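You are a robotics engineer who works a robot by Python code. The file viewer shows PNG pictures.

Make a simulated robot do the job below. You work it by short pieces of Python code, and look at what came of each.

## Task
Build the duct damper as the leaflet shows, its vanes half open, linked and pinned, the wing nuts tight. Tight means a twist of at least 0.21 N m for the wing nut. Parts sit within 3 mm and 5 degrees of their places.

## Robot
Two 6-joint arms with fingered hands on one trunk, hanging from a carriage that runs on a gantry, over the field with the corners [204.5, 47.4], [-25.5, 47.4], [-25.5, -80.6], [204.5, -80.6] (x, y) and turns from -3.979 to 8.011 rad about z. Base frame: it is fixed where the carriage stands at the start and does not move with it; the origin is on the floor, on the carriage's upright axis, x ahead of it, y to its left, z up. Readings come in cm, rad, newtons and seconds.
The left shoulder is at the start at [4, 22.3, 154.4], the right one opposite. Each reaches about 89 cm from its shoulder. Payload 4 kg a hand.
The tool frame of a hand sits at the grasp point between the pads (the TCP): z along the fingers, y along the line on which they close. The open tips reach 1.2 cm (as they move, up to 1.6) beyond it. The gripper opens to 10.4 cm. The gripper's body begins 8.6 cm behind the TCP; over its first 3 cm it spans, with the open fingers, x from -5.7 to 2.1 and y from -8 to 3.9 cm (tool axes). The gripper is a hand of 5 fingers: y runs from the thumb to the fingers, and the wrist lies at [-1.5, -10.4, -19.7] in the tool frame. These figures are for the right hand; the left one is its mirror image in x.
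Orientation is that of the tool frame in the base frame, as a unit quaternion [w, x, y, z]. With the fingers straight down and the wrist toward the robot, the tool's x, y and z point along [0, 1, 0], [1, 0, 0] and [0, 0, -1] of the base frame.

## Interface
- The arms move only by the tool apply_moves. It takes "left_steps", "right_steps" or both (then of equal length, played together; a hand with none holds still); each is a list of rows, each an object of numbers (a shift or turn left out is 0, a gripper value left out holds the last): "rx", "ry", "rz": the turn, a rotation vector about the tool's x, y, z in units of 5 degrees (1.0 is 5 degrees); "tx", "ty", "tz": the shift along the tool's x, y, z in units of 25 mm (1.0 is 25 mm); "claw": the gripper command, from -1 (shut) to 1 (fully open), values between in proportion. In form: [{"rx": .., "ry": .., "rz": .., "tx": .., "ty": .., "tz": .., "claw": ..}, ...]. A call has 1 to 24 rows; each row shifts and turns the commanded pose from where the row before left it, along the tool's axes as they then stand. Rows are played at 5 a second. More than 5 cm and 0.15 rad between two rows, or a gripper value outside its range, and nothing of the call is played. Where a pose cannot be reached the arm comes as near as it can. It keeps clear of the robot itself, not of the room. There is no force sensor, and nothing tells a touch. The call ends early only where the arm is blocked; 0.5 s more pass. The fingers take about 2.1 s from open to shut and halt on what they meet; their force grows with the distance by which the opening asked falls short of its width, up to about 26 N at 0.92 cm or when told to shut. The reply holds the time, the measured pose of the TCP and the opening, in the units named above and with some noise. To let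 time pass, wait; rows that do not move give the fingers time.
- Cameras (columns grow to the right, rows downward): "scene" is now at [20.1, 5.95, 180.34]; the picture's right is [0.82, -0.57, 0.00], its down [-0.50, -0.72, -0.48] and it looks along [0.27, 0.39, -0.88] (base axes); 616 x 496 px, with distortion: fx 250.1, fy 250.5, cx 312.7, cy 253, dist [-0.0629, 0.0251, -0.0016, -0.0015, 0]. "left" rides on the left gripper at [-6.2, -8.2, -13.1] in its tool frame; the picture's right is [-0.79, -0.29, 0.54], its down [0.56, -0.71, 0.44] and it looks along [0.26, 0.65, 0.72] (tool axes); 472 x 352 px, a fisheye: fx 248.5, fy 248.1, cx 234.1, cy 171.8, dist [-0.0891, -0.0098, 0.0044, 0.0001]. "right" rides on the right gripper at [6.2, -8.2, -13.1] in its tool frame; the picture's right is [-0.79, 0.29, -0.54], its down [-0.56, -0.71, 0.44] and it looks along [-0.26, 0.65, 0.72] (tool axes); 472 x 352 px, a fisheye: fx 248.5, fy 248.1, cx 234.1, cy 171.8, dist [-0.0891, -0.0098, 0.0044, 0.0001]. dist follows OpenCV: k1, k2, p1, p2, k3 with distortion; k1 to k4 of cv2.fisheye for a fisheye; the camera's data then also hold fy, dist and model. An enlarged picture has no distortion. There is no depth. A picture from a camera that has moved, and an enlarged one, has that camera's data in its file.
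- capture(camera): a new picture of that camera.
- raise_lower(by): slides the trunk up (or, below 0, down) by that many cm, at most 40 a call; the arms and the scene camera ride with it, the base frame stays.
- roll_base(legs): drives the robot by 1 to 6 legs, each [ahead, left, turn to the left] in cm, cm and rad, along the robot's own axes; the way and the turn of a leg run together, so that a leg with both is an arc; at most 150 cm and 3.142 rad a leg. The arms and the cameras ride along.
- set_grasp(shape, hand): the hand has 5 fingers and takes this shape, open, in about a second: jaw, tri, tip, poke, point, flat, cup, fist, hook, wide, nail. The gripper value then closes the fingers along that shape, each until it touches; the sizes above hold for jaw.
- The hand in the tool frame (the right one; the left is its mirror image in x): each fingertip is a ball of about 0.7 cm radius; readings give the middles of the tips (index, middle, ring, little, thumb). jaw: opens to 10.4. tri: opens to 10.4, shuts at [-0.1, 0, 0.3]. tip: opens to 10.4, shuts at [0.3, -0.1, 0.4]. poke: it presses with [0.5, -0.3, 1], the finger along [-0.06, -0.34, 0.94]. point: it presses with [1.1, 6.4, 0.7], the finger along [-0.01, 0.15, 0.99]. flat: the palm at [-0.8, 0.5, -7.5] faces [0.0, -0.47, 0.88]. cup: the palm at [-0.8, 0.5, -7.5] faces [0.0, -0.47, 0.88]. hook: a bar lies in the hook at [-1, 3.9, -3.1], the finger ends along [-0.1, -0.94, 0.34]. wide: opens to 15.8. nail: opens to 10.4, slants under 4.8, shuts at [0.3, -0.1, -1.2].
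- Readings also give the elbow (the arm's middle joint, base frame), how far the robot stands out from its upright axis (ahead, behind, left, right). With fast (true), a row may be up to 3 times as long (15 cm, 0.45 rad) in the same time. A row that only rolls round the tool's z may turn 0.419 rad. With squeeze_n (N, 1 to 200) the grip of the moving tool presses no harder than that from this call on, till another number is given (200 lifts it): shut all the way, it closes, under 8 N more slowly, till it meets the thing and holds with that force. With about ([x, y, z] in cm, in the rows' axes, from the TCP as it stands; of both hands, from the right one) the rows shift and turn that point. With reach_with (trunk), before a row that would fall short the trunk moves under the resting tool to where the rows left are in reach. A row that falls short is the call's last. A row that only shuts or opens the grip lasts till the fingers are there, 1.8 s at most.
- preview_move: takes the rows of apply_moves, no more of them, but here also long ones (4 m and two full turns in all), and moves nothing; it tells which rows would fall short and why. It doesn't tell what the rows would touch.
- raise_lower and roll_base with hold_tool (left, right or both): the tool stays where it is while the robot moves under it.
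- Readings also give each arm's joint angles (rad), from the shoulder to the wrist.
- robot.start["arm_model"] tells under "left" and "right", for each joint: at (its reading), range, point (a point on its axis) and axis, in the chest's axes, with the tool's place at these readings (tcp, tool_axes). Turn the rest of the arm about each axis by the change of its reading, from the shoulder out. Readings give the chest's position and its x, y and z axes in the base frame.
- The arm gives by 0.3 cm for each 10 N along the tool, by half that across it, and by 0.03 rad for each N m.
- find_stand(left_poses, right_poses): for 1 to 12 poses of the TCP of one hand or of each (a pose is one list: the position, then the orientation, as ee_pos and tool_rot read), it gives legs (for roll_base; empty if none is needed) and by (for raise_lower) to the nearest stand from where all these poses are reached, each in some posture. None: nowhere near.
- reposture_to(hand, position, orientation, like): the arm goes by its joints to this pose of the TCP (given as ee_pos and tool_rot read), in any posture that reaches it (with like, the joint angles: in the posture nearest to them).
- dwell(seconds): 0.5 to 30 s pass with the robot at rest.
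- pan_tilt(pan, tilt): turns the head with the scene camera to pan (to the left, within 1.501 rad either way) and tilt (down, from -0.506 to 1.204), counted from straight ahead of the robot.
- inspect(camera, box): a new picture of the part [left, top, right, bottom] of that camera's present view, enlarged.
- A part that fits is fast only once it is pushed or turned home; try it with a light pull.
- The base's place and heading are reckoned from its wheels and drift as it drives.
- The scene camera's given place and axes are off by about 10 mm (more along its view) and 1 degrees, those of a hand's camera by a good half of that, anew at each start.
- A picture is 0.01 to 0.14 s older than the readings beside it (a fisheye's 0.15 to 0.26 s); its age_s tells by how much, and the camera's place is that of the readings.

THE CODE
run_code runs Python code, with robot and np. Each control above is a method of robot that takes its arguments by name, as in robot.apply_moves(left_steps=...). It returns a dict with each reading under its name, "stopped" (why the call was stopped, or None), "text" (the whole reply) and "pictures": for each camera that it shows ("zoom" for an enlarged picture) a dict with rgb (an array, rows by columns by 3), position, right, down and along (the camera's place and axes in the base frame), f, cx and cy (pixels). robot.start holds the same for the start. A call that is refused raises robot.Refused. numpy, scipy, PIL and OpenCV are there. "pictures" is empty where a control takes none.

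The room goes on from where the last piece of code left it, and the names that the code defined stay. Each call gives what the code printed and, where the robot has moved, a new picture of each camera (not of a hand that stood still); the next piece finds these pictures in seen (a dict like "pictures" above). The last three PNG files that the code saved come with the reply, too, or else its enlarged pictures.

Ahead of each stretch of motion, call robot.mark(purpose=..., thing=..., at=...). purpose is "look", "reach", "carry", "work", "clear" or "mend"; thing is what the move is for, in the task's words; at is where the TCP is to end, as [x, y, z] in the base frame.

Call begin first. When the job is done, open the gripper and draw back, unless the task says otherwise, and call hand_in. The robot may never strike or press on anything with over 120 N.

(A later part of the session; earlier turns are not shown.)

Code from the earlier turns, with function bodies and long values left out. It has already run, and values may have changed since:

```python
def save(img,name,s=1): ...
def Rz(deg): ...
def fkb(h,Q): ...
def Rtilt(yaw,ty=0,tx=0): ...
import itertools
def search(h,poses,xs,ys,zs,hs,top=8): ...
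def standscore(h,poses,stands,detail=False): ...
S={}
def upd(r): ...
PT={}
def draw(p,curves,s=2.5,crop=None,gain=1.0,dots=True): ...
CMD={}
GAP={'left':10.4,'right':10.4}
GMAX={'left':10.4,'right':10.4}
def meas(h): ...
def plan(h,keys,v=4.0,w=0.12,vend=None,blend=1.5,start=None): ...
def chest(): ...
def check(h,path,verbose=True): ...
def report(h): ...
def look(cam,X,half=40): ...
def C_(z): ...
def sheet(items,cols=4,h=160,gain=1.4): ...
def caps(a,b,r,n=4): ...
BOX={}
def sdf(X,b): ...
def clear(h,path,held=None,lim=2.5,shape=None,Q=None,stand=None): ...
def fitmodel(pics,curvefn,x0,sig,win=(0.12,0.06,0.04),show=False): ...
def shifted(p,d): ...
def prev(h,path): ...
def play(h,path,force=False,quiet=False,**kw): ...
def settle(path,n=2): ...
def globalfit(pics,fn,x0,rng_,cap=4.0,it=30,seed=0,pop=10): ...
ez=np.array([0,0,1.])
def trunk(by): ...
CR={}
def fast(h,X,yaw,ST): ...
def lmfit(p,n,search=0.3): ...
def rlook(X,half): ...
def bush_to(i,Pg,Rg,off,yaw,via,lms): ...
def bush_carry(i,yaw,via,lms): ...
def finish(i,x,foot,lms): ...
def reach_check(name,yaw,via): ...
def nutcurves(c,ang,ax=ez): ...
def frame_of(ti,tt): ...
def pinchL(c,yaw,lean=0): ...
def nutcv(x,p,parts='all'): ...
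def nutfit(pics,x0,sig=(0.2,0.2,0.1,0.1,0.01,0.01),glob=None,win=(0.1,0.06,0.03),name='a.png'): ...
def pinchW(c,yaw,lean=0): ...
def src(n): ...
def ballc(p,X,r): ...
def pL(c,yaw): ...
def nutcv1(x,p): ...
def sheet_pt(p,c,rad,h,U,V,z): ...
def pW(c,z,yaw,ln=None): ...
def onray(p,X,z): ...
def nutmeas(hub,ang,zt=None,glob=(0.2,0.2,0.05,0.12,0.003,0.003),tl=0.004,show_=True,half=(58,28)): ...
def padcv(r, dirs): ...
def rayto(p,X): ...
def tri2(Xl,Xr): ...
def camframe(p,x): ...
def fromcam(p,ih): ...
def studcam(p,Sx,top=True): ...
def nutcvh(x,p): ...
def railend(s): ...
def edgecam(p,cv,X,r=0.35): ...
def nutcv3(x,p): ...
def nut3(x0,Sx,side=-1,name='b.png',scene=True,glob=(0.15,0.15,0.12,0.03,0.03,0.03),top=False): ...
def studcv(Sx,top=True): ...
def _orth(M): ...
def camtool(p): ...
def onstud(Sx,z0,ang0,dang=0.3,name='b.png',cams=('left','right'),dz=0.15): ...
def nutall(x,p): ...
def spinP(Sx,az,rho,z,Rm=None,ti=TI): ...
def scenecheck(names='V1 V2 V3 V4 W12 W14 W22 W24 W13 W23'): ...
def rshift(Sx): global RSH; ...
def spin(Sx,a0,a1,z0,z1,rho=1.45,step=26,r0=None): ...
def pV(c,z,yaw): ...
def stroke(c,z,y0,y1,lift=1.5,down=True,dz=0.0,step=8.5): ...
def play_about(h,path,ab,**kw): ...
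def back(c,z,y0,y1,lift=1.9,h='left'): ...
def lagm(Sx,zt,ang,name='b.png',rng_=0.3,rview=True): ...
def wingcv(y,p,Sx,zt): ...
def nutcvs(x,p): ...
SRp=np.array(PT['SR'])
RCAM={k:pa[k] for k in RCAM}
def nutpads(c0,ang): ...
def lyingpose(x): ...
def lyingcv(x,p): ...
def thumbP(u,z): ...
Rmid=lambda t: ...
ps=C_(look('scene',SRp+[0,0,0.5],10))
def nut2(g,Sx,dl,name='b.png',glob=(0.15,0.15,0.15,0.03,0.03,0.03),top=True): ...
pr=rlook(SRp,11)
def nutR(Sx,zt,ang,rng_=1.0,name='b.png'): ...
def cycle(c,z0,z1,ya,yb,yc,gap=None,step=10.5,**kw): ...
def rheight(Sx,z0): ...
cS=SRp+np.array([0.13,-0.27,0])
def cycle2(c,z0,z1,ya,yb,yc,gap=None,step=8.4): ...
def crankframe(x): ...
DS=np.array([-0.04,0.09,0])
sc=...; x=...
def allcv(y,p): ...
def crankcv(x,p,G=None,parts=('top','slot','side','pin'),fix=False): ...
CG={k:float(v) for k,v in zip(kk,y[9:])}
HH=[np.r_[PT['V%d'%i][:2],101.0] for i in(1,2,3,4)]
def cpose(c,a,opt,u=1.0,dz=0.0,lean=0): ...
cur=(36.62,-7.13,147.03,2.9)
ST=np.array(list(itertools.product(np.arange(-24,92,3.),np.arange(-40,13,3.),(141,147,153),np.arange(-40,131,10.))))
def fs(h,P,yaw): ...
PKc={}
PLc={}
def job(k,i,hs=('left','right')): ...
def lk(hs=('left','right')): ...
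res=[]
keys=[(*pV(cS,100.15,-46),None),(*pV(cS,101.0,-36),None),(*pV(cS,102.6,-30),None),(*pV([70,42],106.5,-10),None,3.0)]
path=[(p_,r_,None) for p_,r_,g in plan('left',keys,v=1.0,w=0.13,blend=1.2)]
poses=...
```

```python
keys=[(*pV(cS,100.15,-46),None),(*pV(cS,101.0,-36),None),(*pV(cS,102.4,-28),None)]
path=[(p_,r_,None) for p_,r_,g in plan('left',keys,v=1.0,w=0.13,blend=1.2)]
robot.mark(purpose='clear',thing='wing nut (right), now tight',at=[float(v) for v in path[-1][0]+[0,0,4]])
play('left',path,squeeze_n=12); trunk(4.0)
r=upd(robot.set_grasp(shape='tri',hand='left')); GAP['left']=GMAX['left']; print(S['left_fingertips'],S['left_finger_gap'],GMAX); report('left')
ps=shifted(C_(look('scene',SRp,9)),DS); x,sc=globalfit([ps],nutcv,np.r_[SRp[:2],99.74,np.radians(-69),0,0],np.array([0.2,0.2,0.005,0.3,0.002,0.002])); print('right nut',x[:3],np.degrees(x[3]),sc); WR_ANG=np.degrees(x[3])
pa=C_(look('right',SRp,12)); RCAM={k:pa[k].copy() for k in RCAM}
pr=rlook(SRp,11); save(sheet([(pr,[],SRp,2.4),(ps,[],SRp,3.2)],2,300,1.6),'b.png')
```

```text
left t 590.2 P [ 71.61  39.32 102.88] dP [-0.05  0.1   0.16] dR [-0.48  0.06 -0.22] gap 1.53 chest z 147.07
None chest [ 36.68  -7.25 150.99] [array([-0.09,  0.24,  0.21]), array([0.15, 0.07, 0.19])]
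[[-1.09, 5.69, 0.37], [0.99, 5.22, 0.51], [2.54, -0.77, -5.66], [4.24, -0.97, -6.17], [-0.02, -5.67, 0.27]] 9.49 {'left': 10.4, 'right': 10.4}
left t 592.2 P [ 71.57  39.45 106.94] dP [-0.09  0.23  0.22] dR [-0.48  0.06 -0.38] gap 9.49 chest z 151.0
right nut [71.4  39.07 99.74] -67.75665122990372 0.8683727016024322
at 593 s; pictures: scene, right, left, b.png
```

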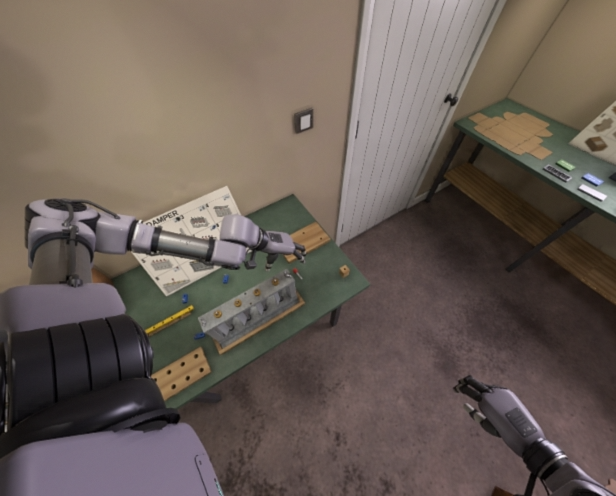

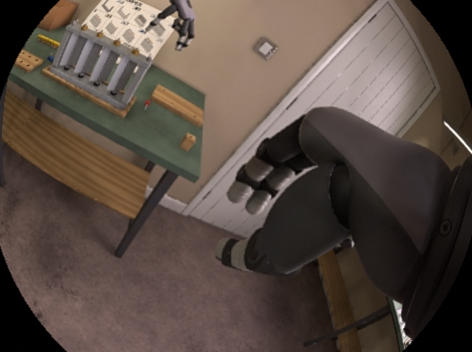

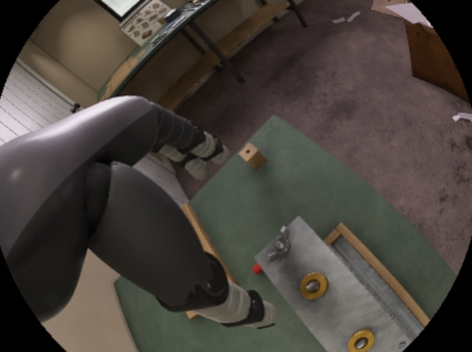

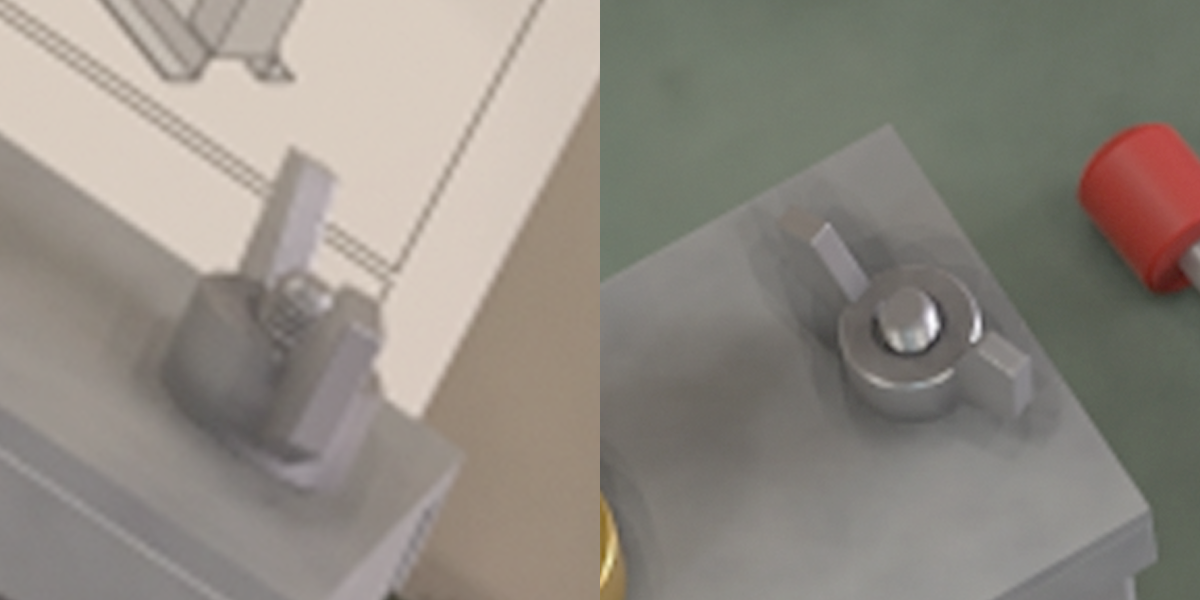

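```python
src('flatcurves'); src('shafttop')
it=[]
for i in(3,2): X=HH[i]-[0,0,0.5]; it.append((C_(look('left',X,20)),[],X,1.5))
for i in(3,2): X=HH[i]-[0,0,0.5]; it.append((rlook(X,7),[],X,1.5))
for i in(0,1,2,3): X=HH[i]-[0,0,0.5]; it.append((shifted(C_(look('scene',X,5)),DS),[],X,1.5))
save(sheet(it,4,210,1.5),'b.png')
```

```text
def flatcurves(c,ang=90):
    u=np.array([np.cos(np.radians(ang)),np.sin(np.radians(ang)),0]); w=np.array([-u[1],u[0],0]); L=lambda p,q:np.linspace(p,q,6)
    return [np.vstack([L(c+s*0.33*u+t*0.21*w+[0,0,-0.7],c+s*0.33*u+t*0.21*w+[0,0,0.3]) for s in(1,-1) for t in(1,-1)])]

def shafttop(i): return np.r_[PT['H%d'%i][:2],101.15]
at 593 s; pictures: b.png
```

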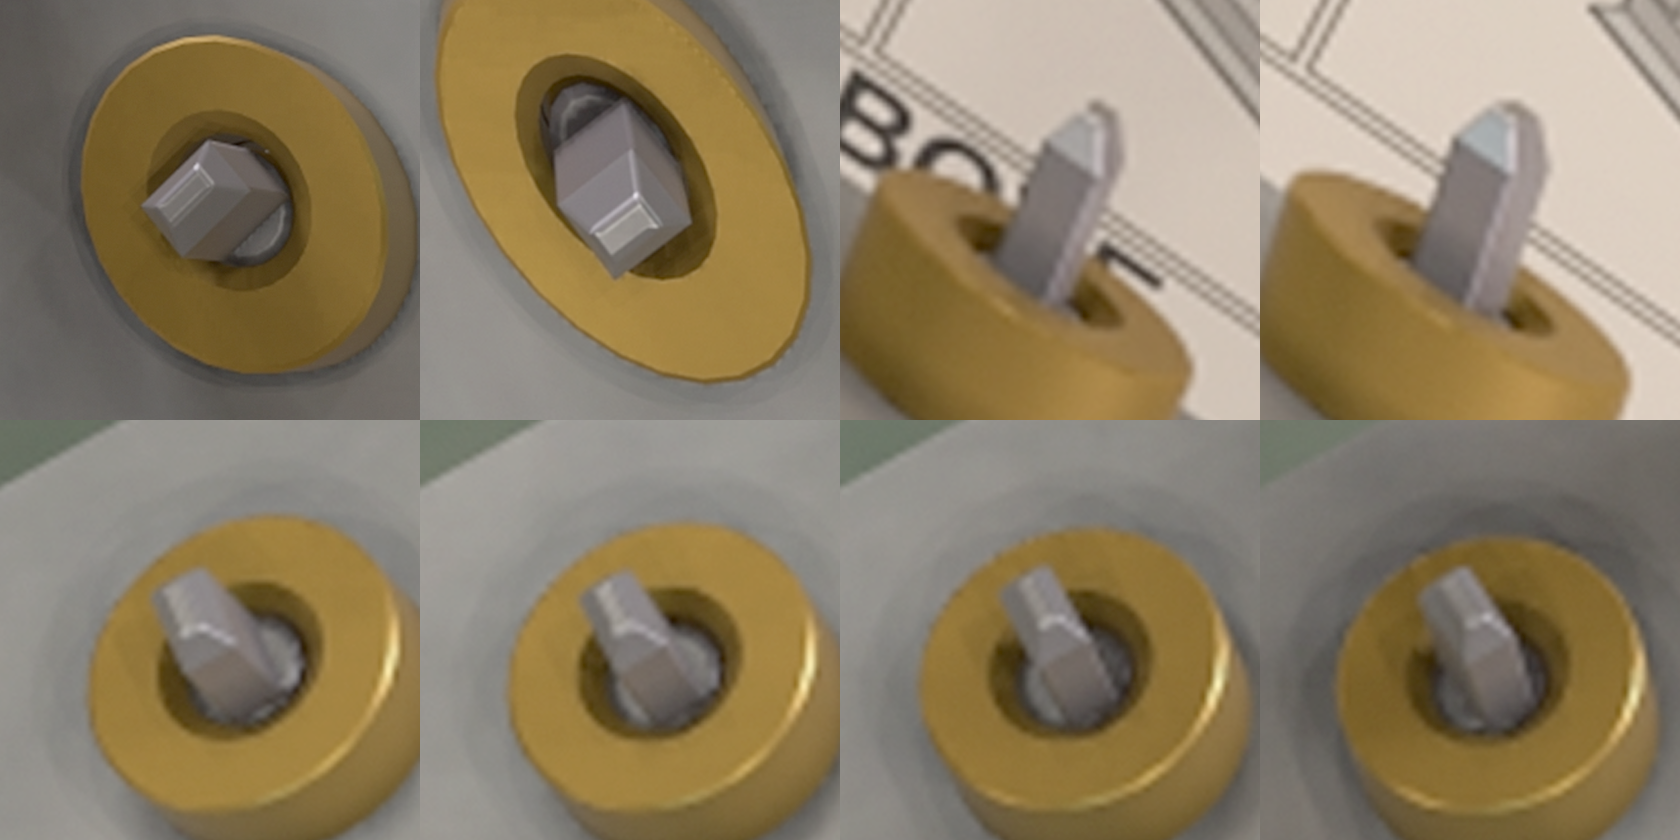

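```python
SG=dict(hl=0.34,hw=0.2,tl=0.2,tw=0.07,z1=100.85,z2=101.15)
def shaftcv(x,p,G=None,low=100.15):
    "x: xy of the axis, angle of the flat"
    G=G or SG; e=np.array([np.cos(x[2]),np.sin(x[2]),0]); n=np.cross(ez,e); W_=lambda u,v,z:np.r_[x[:2],z]+u*e+v*n; L=lambda A,B,k=5,m=0.15:(np.linspace(A+(B-A)*m,B-(B-A)*m,k),0)
    if '_sv' not in p: c=p['position']-np.r_[x[:2],101]; p['_sv']=(c@e,c@n,c[2])
    ce,cn,cz=p['_sv']; sg=[(1,1),(-1,1),(-1,-1),(1,-1)]; fv=[cn>0.08*cz,ce<-0.08*cz,cn<-0.08*cz,ce>0.08*cz]; tv=[cn>-0.45*cz,ce<0.45*cz,cn<0.45*cz,ce>-0.45*cz]; o=[]
    for i in range(4):
        (a,b),(c,d)=sg[i],sg[(i+1)%4]
        o.append(L(W_(a*G['tl'],b*G['tw'],G['z2']),W_(c*G['tl'],d*G['tw'],G['z2']),4 if i%2==0 else 2,0.25))
        if tv[i]: o.append(L(W_(a*G['hl'],b*G['hw'],G['z1']),W_(c*G['hl'],d*G['hw'],G['z1']),6 if i%2==0 else 4))
        if tv[i] or tv[i-1]: o.append(L(W_(a*G['hl'],b*G['hw'],G['z1']),W_(a*G['tl'],b*G['tw'],G['z2']),3,0.25))
        if fv[i] or fv[i-1]: o.append(L(W_(a*G['hl'],b*G['hw'],G['z1']),W_(a*G['hl'],b*G['hw'],low),6))
    return o
def bushcam(p,i,z_=None):
    V_=PT['V%d'%(i+1)]; c,r,e,ok=lmfit(p,'V%d'%(i+1),0.35); return V_-c
pics4=[shifted(it[k][0],bushcam(it[k][0],3)) for k in(0,2,7)]; pics3=[shifted(it[k][0],bushcam(it[k][0],2)) for k in(1,3,6)]
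sk=list(SG)
for p in pics4: p['i']=0
for p in pics3: p['i']=1
f=lambda y,p:shaftcv(y[3*p['i']:3*p['i']+3],p,dict(zip(sk,y[6:])))
y0=np.r_[HH[3][:2],np.pi/2,HH[2][:2],np.pi/2,[SG[k] for k in sk]]
y,s_,e=fitmodel(pics4+pics3,f,y0,[0.08,0.08,0.15]*2+[0.04]*4+[0.1]*2,win=(0.08,0.05,0.03,0.02)); print(y[:2]-HH[3][:2],np.degrees(y[2]),y[3:5]-HH[2][:2],np.degrees(y[5]),dict(zip(sk,y[6:].round(3))),e)
save(sheet([(p,[X for X,_ in f(y,p)],HH[3-p['i']]-[0,0,0.4],1.0) for p in pics4+pics3],3,220,1.5),'b.png')
```

```text
[-0.03  0.02] 92.42324776817422 [-0.03  0.01] 88.57835996438332 {'hl': np.float64(0.341), 'hw': np.float64(0.201), 'tl': np.float64(0.192), 'tw': np.float64(0.061), 'z1': np.float64(100.838), 'z2': np.float64(101.167)} 0.5430350455740514
at 593 s; pictures: b.png
```

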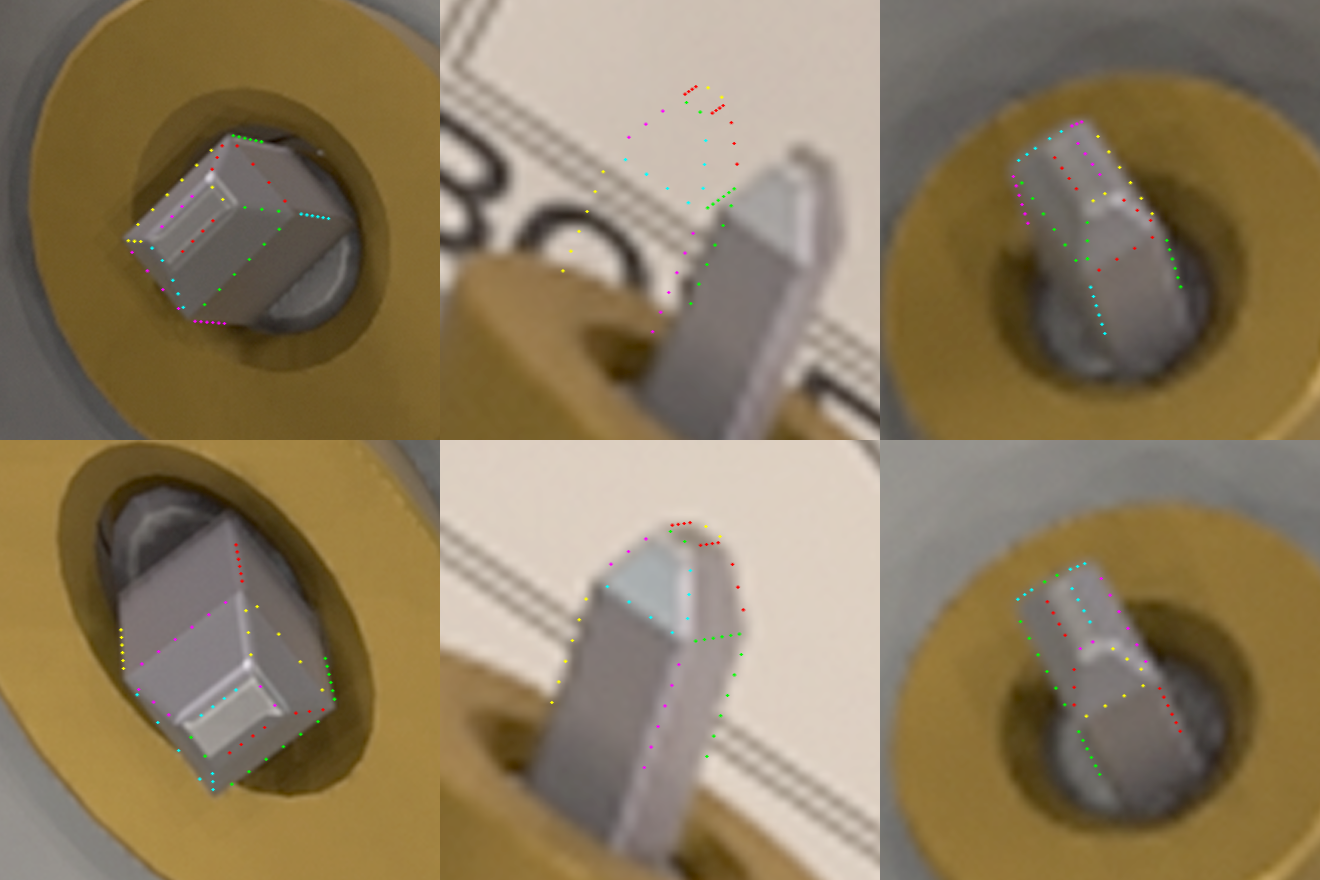

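```python
SG={k:float(v) for k,v in zip(sk,y[6:])}; SH_={3:y[:3].copy(),2:y[3:6].copy()}
MTL=np.array([0.15,-0.05,0.34]); 
_t=Rtilt(0,0,2.7); TX=2.7 if abs((_t@np.array([0,2.6,0.14]))[2])<0.05 else -2.7; print(TX)
def cP(X,yaw,lean=0): Rm=Rtilt(yaw,lean,TX); return np.array(X,float)-Rm@MTL,Rm
def cgrip(c,a,u=1.0): return np.r_[c[0]+u*np.cos(np.radians(a)),c[1]+u*np.sin(np.radians(a)),82.81]
c,a=CR['C1']; G1=cgrip(c,a)-np.array([-0.1,0.25,0.2]); yw=a+90
keys=[cP([69,46,106],30),cP([62,55,103],85),cP([53.5,59.5,93],135),(*cP(G1+[0,0,4],yw),None,3.0),(*cP(G1+[0,0,0.6],yw),None,1.3)]
path=plan('left',keys,v=4,w=0.135); path=settle([(p_,r_,2.7 if i==1 else None) for i,(p_,r_,g) in enumerate(path)],2)
print(check('left',path)); clear('left',path,lim=3); print(prev('left',path))
```

```text
-2.7
rows 28 err 0.15 margins [0.24 0.7  0.49 2.3  0.46 0.67] min|q6| 0.41 max dq [0.1  0.08 0.18 0.3  0.1  0.45] end q [ 0.11  0.53  0.59  0.05 -1.24  2.31]
False
clear {'arm-toprail': (0.6, 27), 'arm-bush3': (1.9, 27), 'fingers-bench': (0.6, 27), 'thumb-bench': (0.5, 27), 'arm-blade3': (1.3, 25), 'arm-shaft3': (2.0, 25), 'arm-shaft2': (2.7, 27), 'arm-bush2': (2.9, 25)}
["left hand would fall short: row 3, 5 (row 3: the arm can't take that pose from this posture; short by 1.3 cm and 0.14 rad; another posture of the arm reaches the last pose; with reach_with the robot looks for a place from which the rows are in reach)"]
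at 593 s; pictures: scene
```

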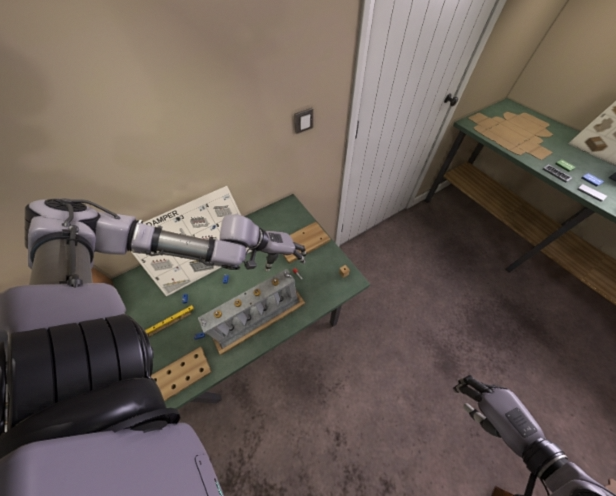

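```python
def armpts(h,P,Rm,stand=None):
    C,Hc=chest() if stand is None else (np.array(stand[:3],float),Rz(stand[3]))
    mg,Q,el=standscore(h,[(P,Rm)],[(*C,np.degrees(np.arctan2(Hc[1,0],Hc[0,0])))],detail=True); q=Q[0]
    _,_,ax,pp=fkb(h,q); ax=ax[0]@Hc.T; pp=pp[0]@Hc.T+C; w5=pp[3]+ax[3]*((pp[4]-pp[3])@ax[3])
    b=caps(pp[3],w5,4.0,6)+[(w5,4.8)]+caps(pp[2],pp[3],5.5,2); X=np.array([x[0] for x in b]); rad=np.array([x[1] for x in b])
    d={n:(sdf(X,bx)-rad).min() for n,bx in BOX.items()}; n=min(d,key=d.get); return mg[0,0].round(2),n,round(d[n],1),pp[2].round(1),pp[3].round(1),w5.round(1),pp[5].round(1)
for l in(-10,-5,0,5,10): print(l,armpts('left',*cP(G1,yw,l)))
for z_ in(149,151,152): print(z_,armpts('left',*cP(G1,yw,0),stand=(36.68,-7.25,z_,2.9)))
```

```text
-10 (np.float64(0.43), 'toprail', np.float64(-2.3), array([ 41.3,  31.7, 120.7]), array([ 45.4,  36.4, 112.4]), array([58.8, 44.5, 98.5]), array([56.3, 52.4, 97.5]))
-5 (np.float64(0.35), 'toprail', np.float64(-0.9), array([ 43.4,  32.2, 121.1]), array([ 47.1,  37.1, 112.9]), array([60.2, 45.9, 98.9]), array([57. , 53.5, 97.8]))
0 (np.float64(0.21), 'toprail', np.float64(0.5), array([ 46.3,  32.5, 121.9]), array([ 49.5,  37.7, 113.5]), array([61.5, 47.3, 99.2]), array([57.7, 54.6, 97.9]))
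5 (np.float64(-0.34), 'toprail', np.float64(1.8), array([ 52.8,  32.8, 124.3]), array([ 54.1,  37.9, 115.4]), array([62.7, 48.5, 99.5]), array([58.2, 55.5, 98.2]))
10 (np.float64(-2.44), 'toprail', np.float64(1.8), array([ 48.5,  33. , 122.7]), array([ 51.6,  38.3, 114.4]), array([ 63.5,  48.4, 100.4]), array([58.7, 55.1, 98.9]))
149 (np.float64(0.44), 'toprail', np.float64(0.5), array([ 42.8,  33.3, 119.8]), array([ 47.2,  38.4, 112. ]), array([61.4, 47.3, 99.2]), array([57.7, 54.6, 97.9]))
151 (np.float64(0.2), 'toprail', np.float64(0.5), array([ 46.3,  32.5, 121.9]), array([ 49.5,  37.6, 113.5]), array([61.5, 47.3, 99.2]), array([57.7, 54.6, 97.9]))
152 (np.float64(-0.12), 'toprail', np.float64(0.5), array([ 51.2,  32.1, 124.2]), array([ 52.6,  37.1, 115.2]), array([61.5, 47.3, 99.2]), array([57.7, 54.6, 97.9]))
at 593 s; pictures: none, as the robot has not moved
```

```python
print(S['text'] if 'text' in S else S)
print(CMD, GAP)
print(CR, CG, TX, MTL)
print({k:np.round(v,2) for k,v in PT.items()})
print(BOX)
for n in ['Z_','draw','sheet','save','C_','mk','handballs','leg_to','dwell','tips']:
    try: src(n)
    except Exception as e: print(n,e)
p=robot.capture(camera='scene')['pictures']['scene']
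from PIL import Image
Image.fromarray(p['rgb']).resize((1232,992)).save('/tmp/a.png')
```

```text
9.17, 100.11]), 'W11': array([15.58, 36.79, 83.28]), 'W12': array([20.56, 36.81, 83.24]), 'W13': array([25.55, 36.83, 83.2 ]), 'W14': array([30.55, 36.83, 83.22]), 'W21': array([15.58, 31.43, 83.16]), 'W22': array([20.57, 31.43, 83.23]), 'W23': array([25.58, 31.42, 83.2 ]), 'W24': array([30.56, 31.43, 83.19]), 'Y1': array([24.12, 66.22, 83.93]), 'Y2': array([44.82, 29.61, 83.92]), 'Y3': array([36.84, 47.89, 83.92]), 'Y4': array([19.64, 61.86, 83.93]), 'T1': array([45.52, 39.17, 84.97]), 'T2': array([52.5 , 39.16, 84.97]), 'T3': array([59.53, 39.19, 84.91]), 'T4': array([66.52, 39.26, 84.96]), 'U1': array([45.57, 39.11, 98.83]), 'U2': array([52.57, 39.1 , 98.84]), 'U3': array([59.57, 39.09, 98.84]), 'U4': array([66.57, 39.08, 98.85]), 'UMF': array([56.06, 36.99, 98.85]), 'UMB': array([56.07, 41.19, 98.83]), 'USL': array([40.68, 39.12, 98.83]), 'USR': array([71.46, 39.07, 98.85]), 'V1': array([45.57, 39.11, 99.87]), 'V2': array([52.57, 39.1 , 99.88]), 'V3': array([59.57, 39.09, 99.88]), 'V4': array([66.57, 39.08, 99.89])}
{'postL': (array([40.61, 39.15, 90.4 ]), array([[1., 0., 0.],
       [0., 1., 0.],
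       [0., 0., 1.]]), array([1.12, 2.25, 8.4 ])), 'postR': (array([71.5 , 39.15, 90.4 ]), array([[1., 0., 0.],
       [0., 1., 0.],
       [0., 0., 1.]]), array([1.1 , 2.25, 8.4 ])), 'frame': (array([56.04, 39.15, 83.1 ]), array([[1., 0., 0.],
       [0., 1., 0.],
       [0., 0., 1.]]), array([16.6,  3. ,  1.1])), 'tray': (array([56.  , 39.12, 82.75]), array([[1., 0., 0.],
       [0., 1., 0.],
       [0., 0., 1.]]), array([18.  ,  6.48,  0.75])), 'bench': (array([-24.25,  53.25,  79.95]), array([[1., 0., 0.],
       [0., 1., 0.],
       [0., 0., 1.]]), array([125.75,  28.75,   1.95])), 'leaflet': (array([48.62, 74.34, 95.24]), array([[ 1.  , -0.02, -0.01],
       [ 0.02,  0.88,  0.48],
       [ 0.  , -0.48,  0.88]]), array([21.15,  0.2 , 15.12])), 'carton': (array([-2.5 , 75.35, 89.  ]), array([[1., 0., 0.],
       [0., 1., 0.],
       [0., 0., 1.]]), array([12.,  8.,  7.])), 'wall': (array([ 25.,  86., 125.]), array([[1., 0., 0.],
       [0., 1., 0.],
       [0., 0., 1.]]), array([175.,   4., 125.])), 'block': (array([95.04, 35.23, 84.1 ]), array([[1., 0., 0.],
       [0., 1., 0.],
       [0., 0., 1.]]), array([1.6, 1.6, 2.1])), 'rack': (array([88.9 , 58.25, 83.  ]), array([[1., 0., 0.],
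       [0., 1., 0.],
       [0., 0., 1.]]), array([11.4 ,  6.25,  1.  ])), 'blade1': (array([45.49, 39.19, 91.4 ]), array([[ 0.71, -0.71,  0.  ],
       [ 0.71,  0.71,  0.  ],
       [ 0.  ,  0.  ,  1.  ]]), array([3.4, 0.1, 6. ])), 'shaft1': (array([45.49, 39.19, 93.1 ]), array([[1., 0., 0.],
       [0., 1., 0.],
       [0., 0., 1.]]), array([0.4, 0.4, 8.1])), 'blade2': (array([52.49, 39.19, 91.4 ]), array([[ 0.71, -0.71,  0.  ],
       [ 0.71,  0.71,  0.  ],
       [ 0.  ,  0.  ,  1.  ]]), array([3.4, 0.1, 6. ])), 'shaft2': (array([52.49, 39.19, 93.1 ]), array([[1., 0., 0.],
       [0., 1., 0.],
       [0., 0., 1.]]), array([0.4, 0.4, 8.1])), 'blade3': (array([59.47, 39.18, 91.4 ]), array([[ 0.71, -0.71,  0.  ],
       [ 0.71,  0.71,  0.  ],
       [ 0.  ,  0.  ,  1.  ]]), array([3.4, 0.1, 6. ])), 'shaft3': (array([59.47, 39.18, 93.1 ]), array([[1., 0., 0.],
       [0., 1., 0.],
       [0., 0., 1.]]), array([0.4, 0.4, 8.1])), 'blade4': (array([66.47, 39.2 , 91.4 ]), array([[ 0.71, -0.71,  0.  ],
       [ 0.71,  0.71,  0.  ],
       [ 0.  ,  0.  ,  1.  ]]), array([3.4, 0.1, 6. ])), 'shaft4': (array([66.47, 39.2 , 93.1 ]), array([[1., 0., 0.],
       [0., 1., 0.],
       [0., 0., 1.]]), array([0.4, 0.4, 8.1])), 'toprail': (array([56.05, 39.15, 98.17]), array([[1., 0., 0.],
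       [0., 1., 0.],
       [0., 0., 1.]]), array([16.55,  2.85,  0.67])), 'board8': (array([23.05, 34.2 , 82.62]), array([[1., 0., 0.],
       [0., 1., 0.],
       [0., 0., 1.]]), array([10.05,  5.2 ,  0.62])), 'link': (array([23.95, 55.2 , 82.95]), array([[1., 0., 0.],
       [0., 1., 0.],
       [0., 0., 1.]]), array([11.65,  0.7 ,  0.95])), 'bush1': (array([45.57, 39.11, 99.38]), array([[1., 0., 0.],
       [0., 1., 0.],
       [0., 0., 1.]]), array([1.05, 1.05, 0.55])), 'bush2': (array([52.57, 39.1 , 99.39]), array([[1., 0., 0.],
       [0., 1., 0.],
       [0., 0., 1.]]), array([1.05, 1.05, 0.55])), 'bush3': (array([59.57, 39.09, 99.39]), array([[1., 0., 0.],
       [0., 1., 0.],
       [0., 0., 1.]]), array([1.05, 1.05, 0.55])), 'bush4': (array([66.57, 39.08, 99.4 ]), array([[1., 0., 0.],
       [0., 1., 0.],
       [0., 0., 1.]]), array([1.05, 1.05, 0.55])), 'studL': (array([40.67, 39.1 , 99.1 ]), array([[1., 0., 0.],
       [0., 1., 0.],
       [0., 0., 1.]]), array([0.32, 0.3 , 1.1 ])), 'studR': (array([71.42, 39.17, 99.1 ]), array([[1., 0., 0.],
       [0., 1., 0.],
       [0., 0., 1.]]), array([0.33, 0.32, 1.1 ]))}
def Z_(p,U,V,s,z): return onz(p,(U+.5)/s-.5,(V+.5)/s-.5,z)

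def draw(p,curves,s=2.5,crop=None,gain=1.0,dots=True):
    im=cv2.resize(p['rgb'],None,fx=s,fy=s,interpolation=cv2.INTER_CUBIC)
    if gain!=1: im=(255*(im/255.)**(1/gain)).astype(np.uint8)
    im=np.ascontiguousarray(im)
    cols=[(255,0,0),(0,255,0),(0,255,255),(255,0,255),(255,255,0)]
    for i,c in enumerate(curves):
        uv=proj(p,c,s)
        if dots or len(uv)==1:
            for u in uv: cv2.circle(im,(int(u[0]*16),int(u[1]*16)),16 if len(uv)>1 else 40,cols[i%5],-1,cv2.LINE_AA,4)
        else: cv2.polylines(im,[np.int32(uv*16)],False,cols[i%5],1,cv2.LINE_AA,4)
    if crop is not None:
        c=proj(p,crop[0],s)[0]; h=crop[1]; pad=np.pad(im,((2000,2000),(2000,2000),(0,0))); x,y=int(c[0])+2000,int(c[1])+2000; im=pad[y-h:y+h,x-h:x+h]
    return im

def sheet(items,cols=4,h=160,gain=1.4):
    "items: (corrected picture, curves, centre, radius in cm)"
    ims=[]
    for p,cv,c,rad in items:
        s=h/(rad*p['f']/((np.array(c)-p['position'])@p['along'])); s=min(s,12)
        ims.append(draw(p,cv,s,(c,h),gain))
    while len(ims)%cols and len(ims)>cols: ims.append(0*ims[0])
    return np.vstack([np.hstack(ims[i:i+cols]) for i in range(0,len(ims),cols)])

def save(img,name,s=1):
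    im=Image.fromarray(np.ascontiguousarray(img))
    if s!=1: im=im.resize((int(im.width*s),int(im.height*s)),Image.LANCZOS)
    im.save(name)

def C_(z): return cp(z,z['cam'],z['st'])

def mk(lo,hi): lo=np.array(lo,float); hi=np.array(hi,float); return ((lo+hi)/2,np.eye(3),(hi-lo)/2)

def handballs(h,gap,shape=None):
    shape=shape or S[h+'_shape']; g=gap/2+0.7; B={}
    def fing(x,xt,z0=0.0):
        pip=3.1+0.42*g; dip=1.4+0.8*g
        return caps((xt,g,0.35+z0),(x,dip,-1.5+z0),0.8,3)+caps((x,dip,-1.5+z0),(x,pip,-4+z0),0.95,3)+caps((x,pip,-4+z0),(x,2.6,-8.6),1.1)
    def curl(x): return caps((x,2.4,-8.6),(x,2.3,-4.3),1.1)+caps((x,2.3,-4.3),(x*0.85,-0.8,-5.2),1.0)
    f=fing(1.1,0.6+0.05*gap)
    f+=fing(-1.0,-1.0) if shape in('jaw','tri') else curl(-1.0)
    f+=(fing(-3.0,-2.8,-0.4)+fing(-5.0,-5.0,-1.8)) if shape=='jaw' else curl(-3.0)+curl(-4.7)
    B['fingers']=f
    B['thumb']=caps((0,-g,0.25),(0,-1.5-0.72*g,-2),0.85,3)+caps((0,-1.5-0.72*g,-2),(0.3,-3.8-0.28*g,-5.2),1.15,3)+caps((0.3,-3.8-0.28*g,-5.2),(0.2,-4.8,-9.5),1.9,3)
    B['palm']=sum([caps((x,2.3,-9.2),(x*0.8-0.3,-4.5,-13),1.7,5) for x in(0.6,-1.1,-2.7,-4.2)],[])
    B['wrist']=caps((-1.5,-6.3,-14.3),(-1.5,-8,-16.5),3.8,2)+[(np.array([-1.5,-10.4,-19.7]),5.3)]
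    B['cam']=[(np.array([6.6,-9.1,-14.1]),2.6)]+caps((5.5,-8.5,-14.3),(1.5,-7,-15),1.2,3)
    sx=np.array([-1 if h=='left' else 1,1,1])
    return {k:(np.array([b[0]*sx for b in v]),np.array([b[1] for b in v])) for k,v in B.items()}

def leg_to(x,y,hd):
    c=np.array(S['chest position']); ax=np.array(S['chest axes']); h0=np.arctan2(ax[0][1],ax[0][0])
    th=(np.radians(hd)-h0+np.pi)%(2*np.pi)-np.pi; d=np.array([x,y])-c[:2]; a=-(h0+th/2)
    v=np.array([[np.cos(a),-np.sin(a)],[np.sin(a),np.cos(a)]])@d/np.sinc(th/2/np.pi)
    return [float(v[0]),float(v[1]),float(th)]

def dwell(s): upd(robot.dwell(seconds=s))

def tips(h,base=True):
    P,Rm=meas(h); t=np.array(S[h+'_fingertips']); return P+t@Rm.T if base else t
at 593 s; pictures: a.png
```

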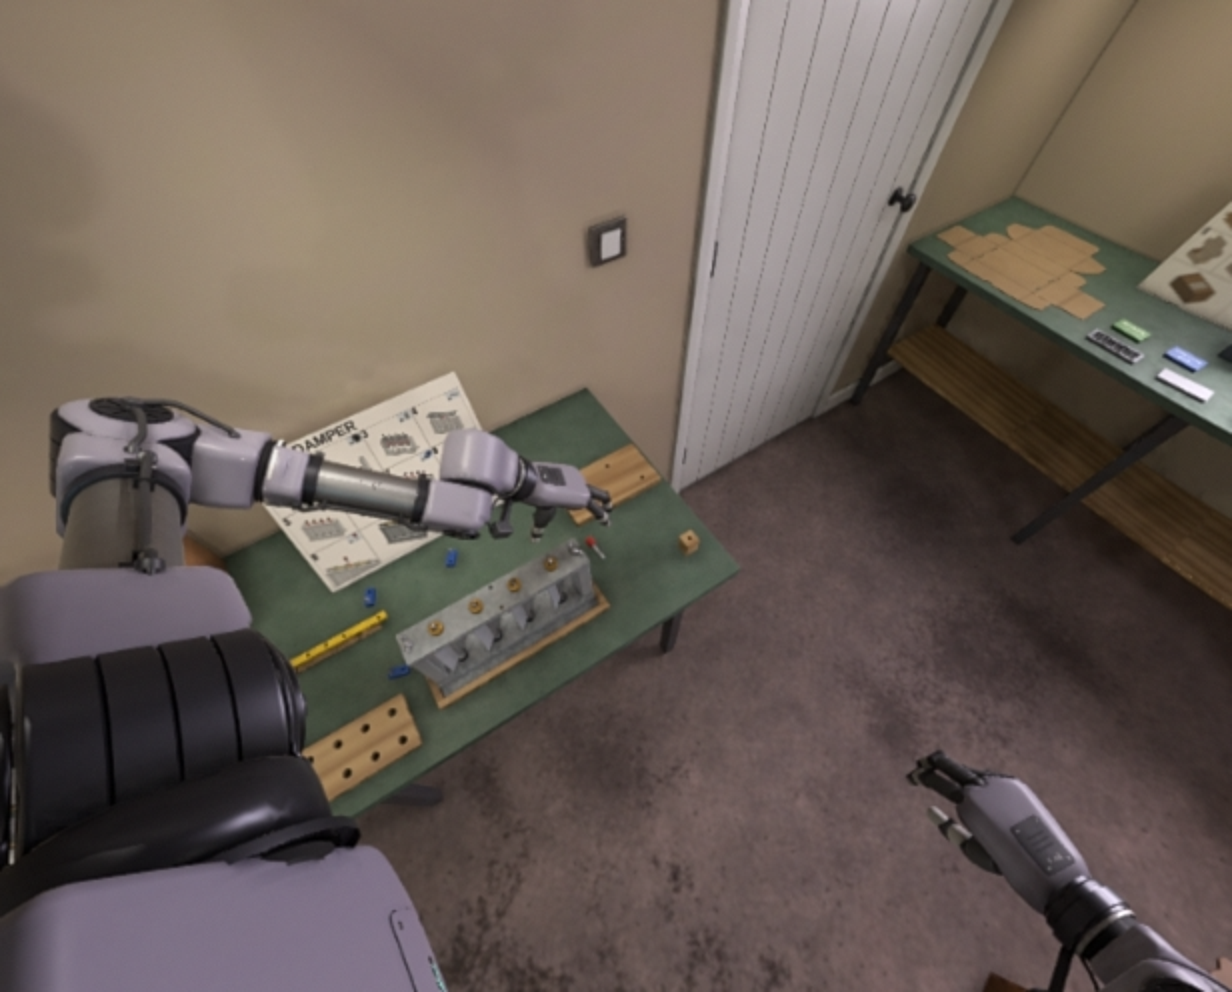

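```python
c,a=CR['C1']; X=cgrip(c,a)
H4=np.array([66.54,39.1,0])
Xp=lambda H,dz,a=-90,u=1.0: np.r_[H[0]+u*np.cos(np.radians(a)),H[1]+u*np.sin(np.radians(a)),99.94+0.88+dz]
for z in (149,150,151):
  for yaw in (148,153,158):
    for lean in (0,3):
        P,Rm=cP(X,yaw,lean); print(z,yaw,lean,armpts('left',P,Rm,(36.68,-7.25,z,2.68))[:3], end=' | ')
  print()
  print('place',[standscore('left',[cP(Xp(H4,dz),0,0)],[(36.68,-7.25,z,2.68)]).round(2)[0,0] for dz in (0,2,3,4)])
print('search opt0')
poses=[cP(X,148,0),cP(Xp(H4,0),0,0),cP(Xp(H4,3),0,0),cP(X+[0,0,12],148,0)]
search('left',poses,range(-10,41,4),range(-8,16,4),(143,147,151,155),(-20,-10,0,10),top=10)
print('search opt1')
poses=[cP(X,-32,0),cP(Xp(H4,0),180,0),cP(Xp(H4,3),180,0)]
search('left',poses,range(-10,61,4),range(-8,16,4),(139,143,147,151,155),(-20,-10,0,10,30),top=5)
print(armpts('left',*cP(X,-32,0)))
```

```text
149 148 0 (np.float64(0.45), 'toprail', np.float64(0.7)) | 149 148 3 (np.float64(0.37), 'toprail', np.float64(1.5)) | 149 153 0 (np.float64(0.37), 'toprail', np.float64(1.5)) | 149 153 3 (np.float64(0.27), 'toprail', np.float64(2.2)) | 149 158 0 (np.float64(0.28), 'toprail', np.float64(2.2)) | 149 158 3 (np.float64(0.13), 'toprail', np.float64(3.0)) | 
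place [np.float64(0.33), np.float64(-0.18), np.float64(-1.57), np.float64(-3.1)]
150 148 0 (np.float64(0.35), 'toprail', np.float64(0.7)) | 150 148 3 (np.float64(0.25), 'toprail', np.float64(1.6)) | 150 153 0 (np.float64(0.25), 'toprail', np.float64(1.5)) | 150 153 3 (np.float64(0.1), 'toprail', np.float64(2.3)) | 150 158 0 (np.float64(0.1), 'toprail', np.float64(2.2)) | 150 158 3 (np.float64(-0.42), 'toprail', np.float64(3.0)) | 
place [np.float64(0.36), np.float64(0.27), np.float64(-0.18), np.float64(-1.57)]
151 148 0 (np.float64(0.22), 'toprail', np.float64(0.8)) | 151 148 3 (np.float64(0.06), 'toprail', np.float64(1.6)) | 151 153 0 (np.float64(0.06), 'toprail', np.float64(1.6)) | 151 153 3 (np.float64(-0.58), 'toprail', np.float64(2.1)) | 151 158 0 (np.float64(-0.59), 'toprail', np.float64(2.1)) | 151 158 3 (np.float64(-1.82), 'toprail', np.float64(2.2)) | 
place [np.float64(0.37), np.float64(0.33), np.float64(0.27), np.float64(-0.18)]
search opt0
(38, 0, 155, 0) 0.34 [0.4 0.5 0.4 0.3]
(34, -4, 151, 0) 0.29 [0.4 0.5 0.4 0.3]
(38, 0, 151, 0) 0.28 [0.5 0.4 0.3 0.3]
(38, 4, 155, 0) 0.27 [0.5 0.4 0.3 0.3]
(26, 0, 151, -10) 0.27 [0.4 0.5 0.4 0.3]
(38, -4, 151, 10) 0.24 [0.4 0.4 0.3 0.2]
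(30, 4, 155, -10) 0.24 [0.4 0.5 0.4 0.2]
(38, 4, 155, 10) 0.23 [0.4 0.3 0.3 0.2]
(34, 4, 155, 0) 0.23 [0.5 0.5 0.4 0.2]
(34, 4, 155, 10) 0.22 [0.2 0.3 0.3 0.2]
search opt1
(46, 0, 147, -10) 0.04 [0.  0.1 0.2]
(38, 4, 151, -20) 0.02 [0.  0.1 0.2]
(30, 0, 147, -20) 0.01 [0.  0.  0.1]
(38, -4, 143, -10) 0.0 [0.  0.  0.2]
(42, 4, 151, -20) -0.07 [-0.1  0.2  0.2]
(np.float64(-10.06), 'leaflet', np.float64(12.5), array([ 36.7,  40.6, 127.8]), array([ 38.4,  47.9, 120.6]), array([ 47.9,  60.8, 107. ]), array([45.8, 58.1, 99.4]))
at 593 s; pictures: none, as the robot has not moved
```

```python
OFFB=np.array([-0.2,0,0.2])
c,a=CR['C1']; X=cgrip(c,a); P,Rm=cP(X,151,0); P=P-OFFB
def onegap(path,i,g): return [(p,r,(g if k==i else None)) for k,(p,r,_) in enumerate(path)]
keys=[((73.5,47,106),Rtilt(5,0,TX),None),((70,56,101),Rtilt(50,0,TX),None),((60,59.5,96),Rtilt(105,0,TX),None),(P+[0.5,0,9],Rtilt(143,0,TX),None),(P+[0,0,5.5],Rm,None)]
path=settle(onegap(plan('left',keys,v=4.0,w=0.13),0,2.7),1)
check('left',path); clear('left',[(p,r,2.7 if i>6 else 10.4) for i,(p,r,g) in enumerate(path)],lim=4); print(prev('left',path))
print(armpts('left',P+OFFB,Rm,(36.68,-7.25,149,2.68)))
```

```text
rows 25 err 0.01 margins [0.46 0.79 0.51 2.22 0.46 0.63] min|q6| 0.45 max dq [0.08 0.06 0.15 0.09 0.07 0.12] end q [-0.06  0.62  0.96  0.19 -1.49  2.37]
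clear {'arm-toprail': (3.6, 23)}
['every row is in reach']
(np.float64(0.41), 'toprail', np.float64(1.2), array([ 43.5,  33.6, 120. ]), array([ 47.9,  38.8, 112.2]), array([61.8, 48. , 99.5]), array([57.8, 55.2, 98.1]))
at 593 s; pictures: scene
```

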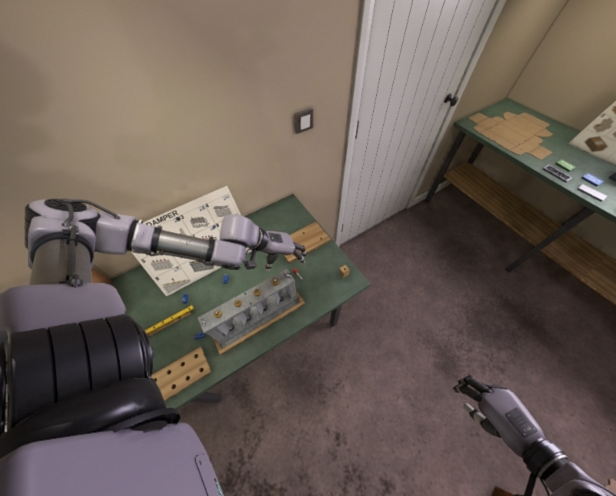

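```python
robot.mark(purpose='reach',thing='crank 1',at=[float(v) for v in P])
play('left',path[:24]); trunk(-2)
z=look('left',c+[0.5,0.8,0],45); p=C_(z)
x0=np.r_[c,np.radians(a),0,0]
x,sd,e=fitmodel([p],crankcv,x0,[0.3,0.3,0.01,0.1,0.001,0.001],win=(0.3,0.15,0.06,0.04)); print(x,np.degrees(x[3]),sd,e)
print('camtool',camtool(p)[0]-CMD['left'][0],meas('left')[0]-CMD['left'][0], S['left_finger_gap'],S['left_fingertips'])
save(draw(p,[q for q,_ in crankcv(x,p)],2,gain=1.4),'/tmp/a.png')
```

```text
left t 598.1 P [51.93 60.63 88.51] dP [0.05 0.36 0.06] dR [-0.2   0.03 -0.33] gap 2.72 chest z 151.0
None chest [ 36.86  -7.1  149.01] [array([0.07, 0.35, 0.08]), array([0.12, 0.21, 0.18])]
[51.21 59.38 83.    1.02 -0.   -0.  ] 58.47559044393899 [0.01 0.   0.01 0.   0.   0.  ] 0.5734058677078756
camtool [-0.01  0.33  0.07] [0.07 0.35 0.08] 2.72 [[-0.72, 2.14, 0.38], [1.04, 2.08, 0.38], [2.62, -0.66, -5.49], [4.19, -0.97, -6.08], [0.0, -2.09, 0.26]]
at 599 s; pictures: scene, right, left, a.png
```

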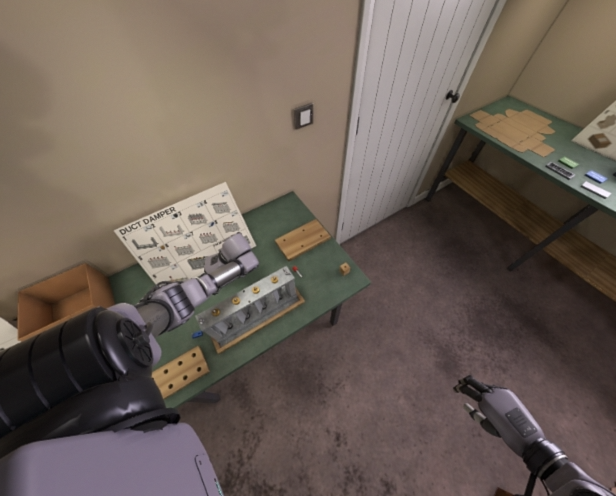

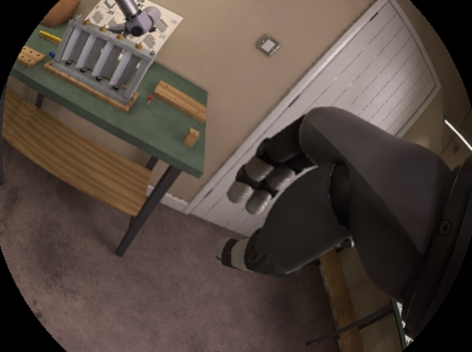

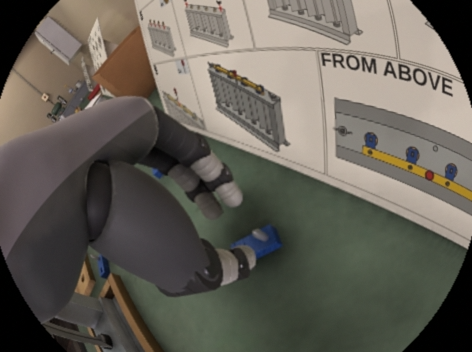

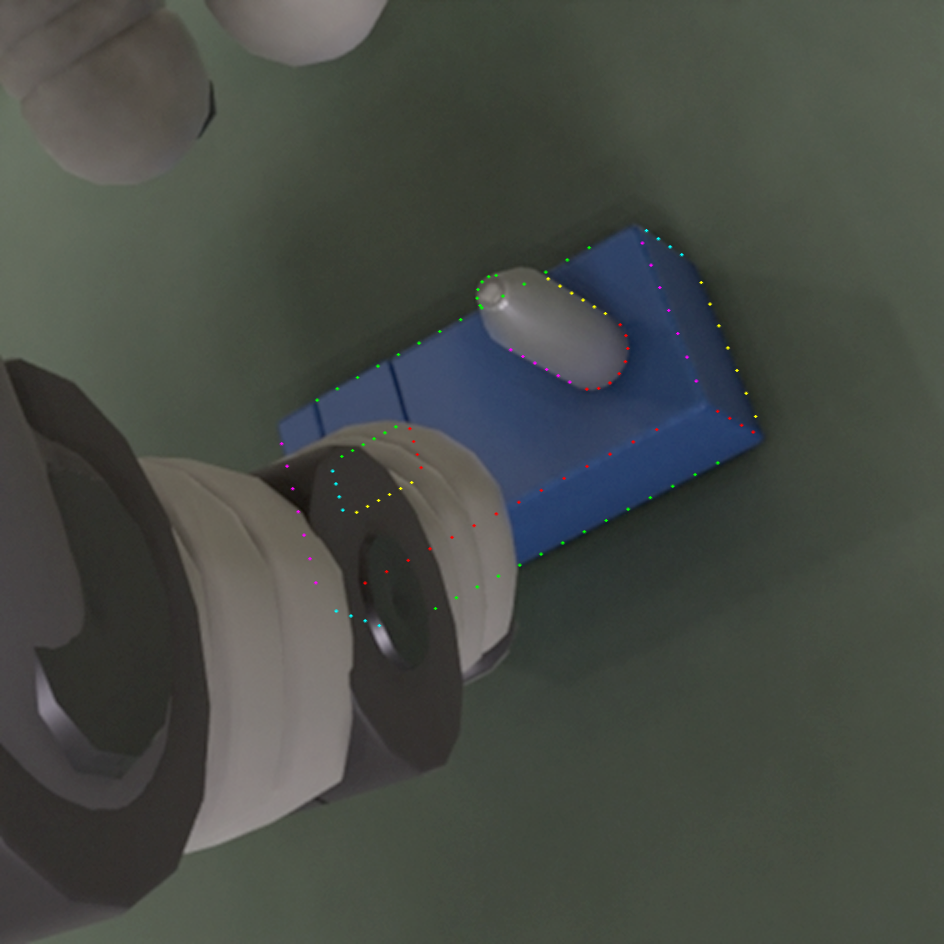

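```python
zz=robot.inspect(camera='left',box=[300,40,472,230])['pictures']['zoom']; save(zz['rgb'],'/tmp/c.png',2)
c1,a1=x[:3].copy(),np.degrees(x[3]); P,Rm=cP(cgrip(c1,a1),151,0); P=P-[0.02,0.34,0.1]
path=settle(plan('left',[(P+[0,0,0.5],Rm,None)],v=1.3),1); path=[(p,r,None) for p,r,g in path]
play('left',path)
z=look('left',c+[0.5,0.8,0],45); p=C_(z)
x,sd,e=fitmodel([p],crankcv,np.r_[c1,np.radians(a1),0,0],[0.3,0.3,0.01,0.1,0.001,0.001],win=(0.15,0.06,0.04)); print(x,np.degrees(x[3]),sd,e)
Pt,Rt=camtool(p); print('camtool',Pt-CMD['left'][0],'grip in tool',Rt.T@(cgrip(x[:3],np.degrees(x[3]))-Pt))
save(draw(p,[q for q,_ in crankcv(x,p)],1.5,gain=1.4),'/tmp/a.png')
z=look('right',np.array([60,45,99.]),25); save(z['rgb'],'/tmp/b.png',2)
```

```text
left t 600.4 P [51.64 60.25 83.73] dP [-0.12  0.21  0.18] dR [-0.2   0.03 -0.42] gap 2.72 chest z 149.01
[51.05 59.34 83.    1.01 -0.    0.  ] 57.69746429286991 [0.01 0.   0.01 0.   0.   0.  ] 0.6290656978256878
camtool [-0.09  0.15  0.21] grip in tool [0.04 0.02 0.95]
at 600 s; pictures: scene, left, c.png, a.png, b.png
```

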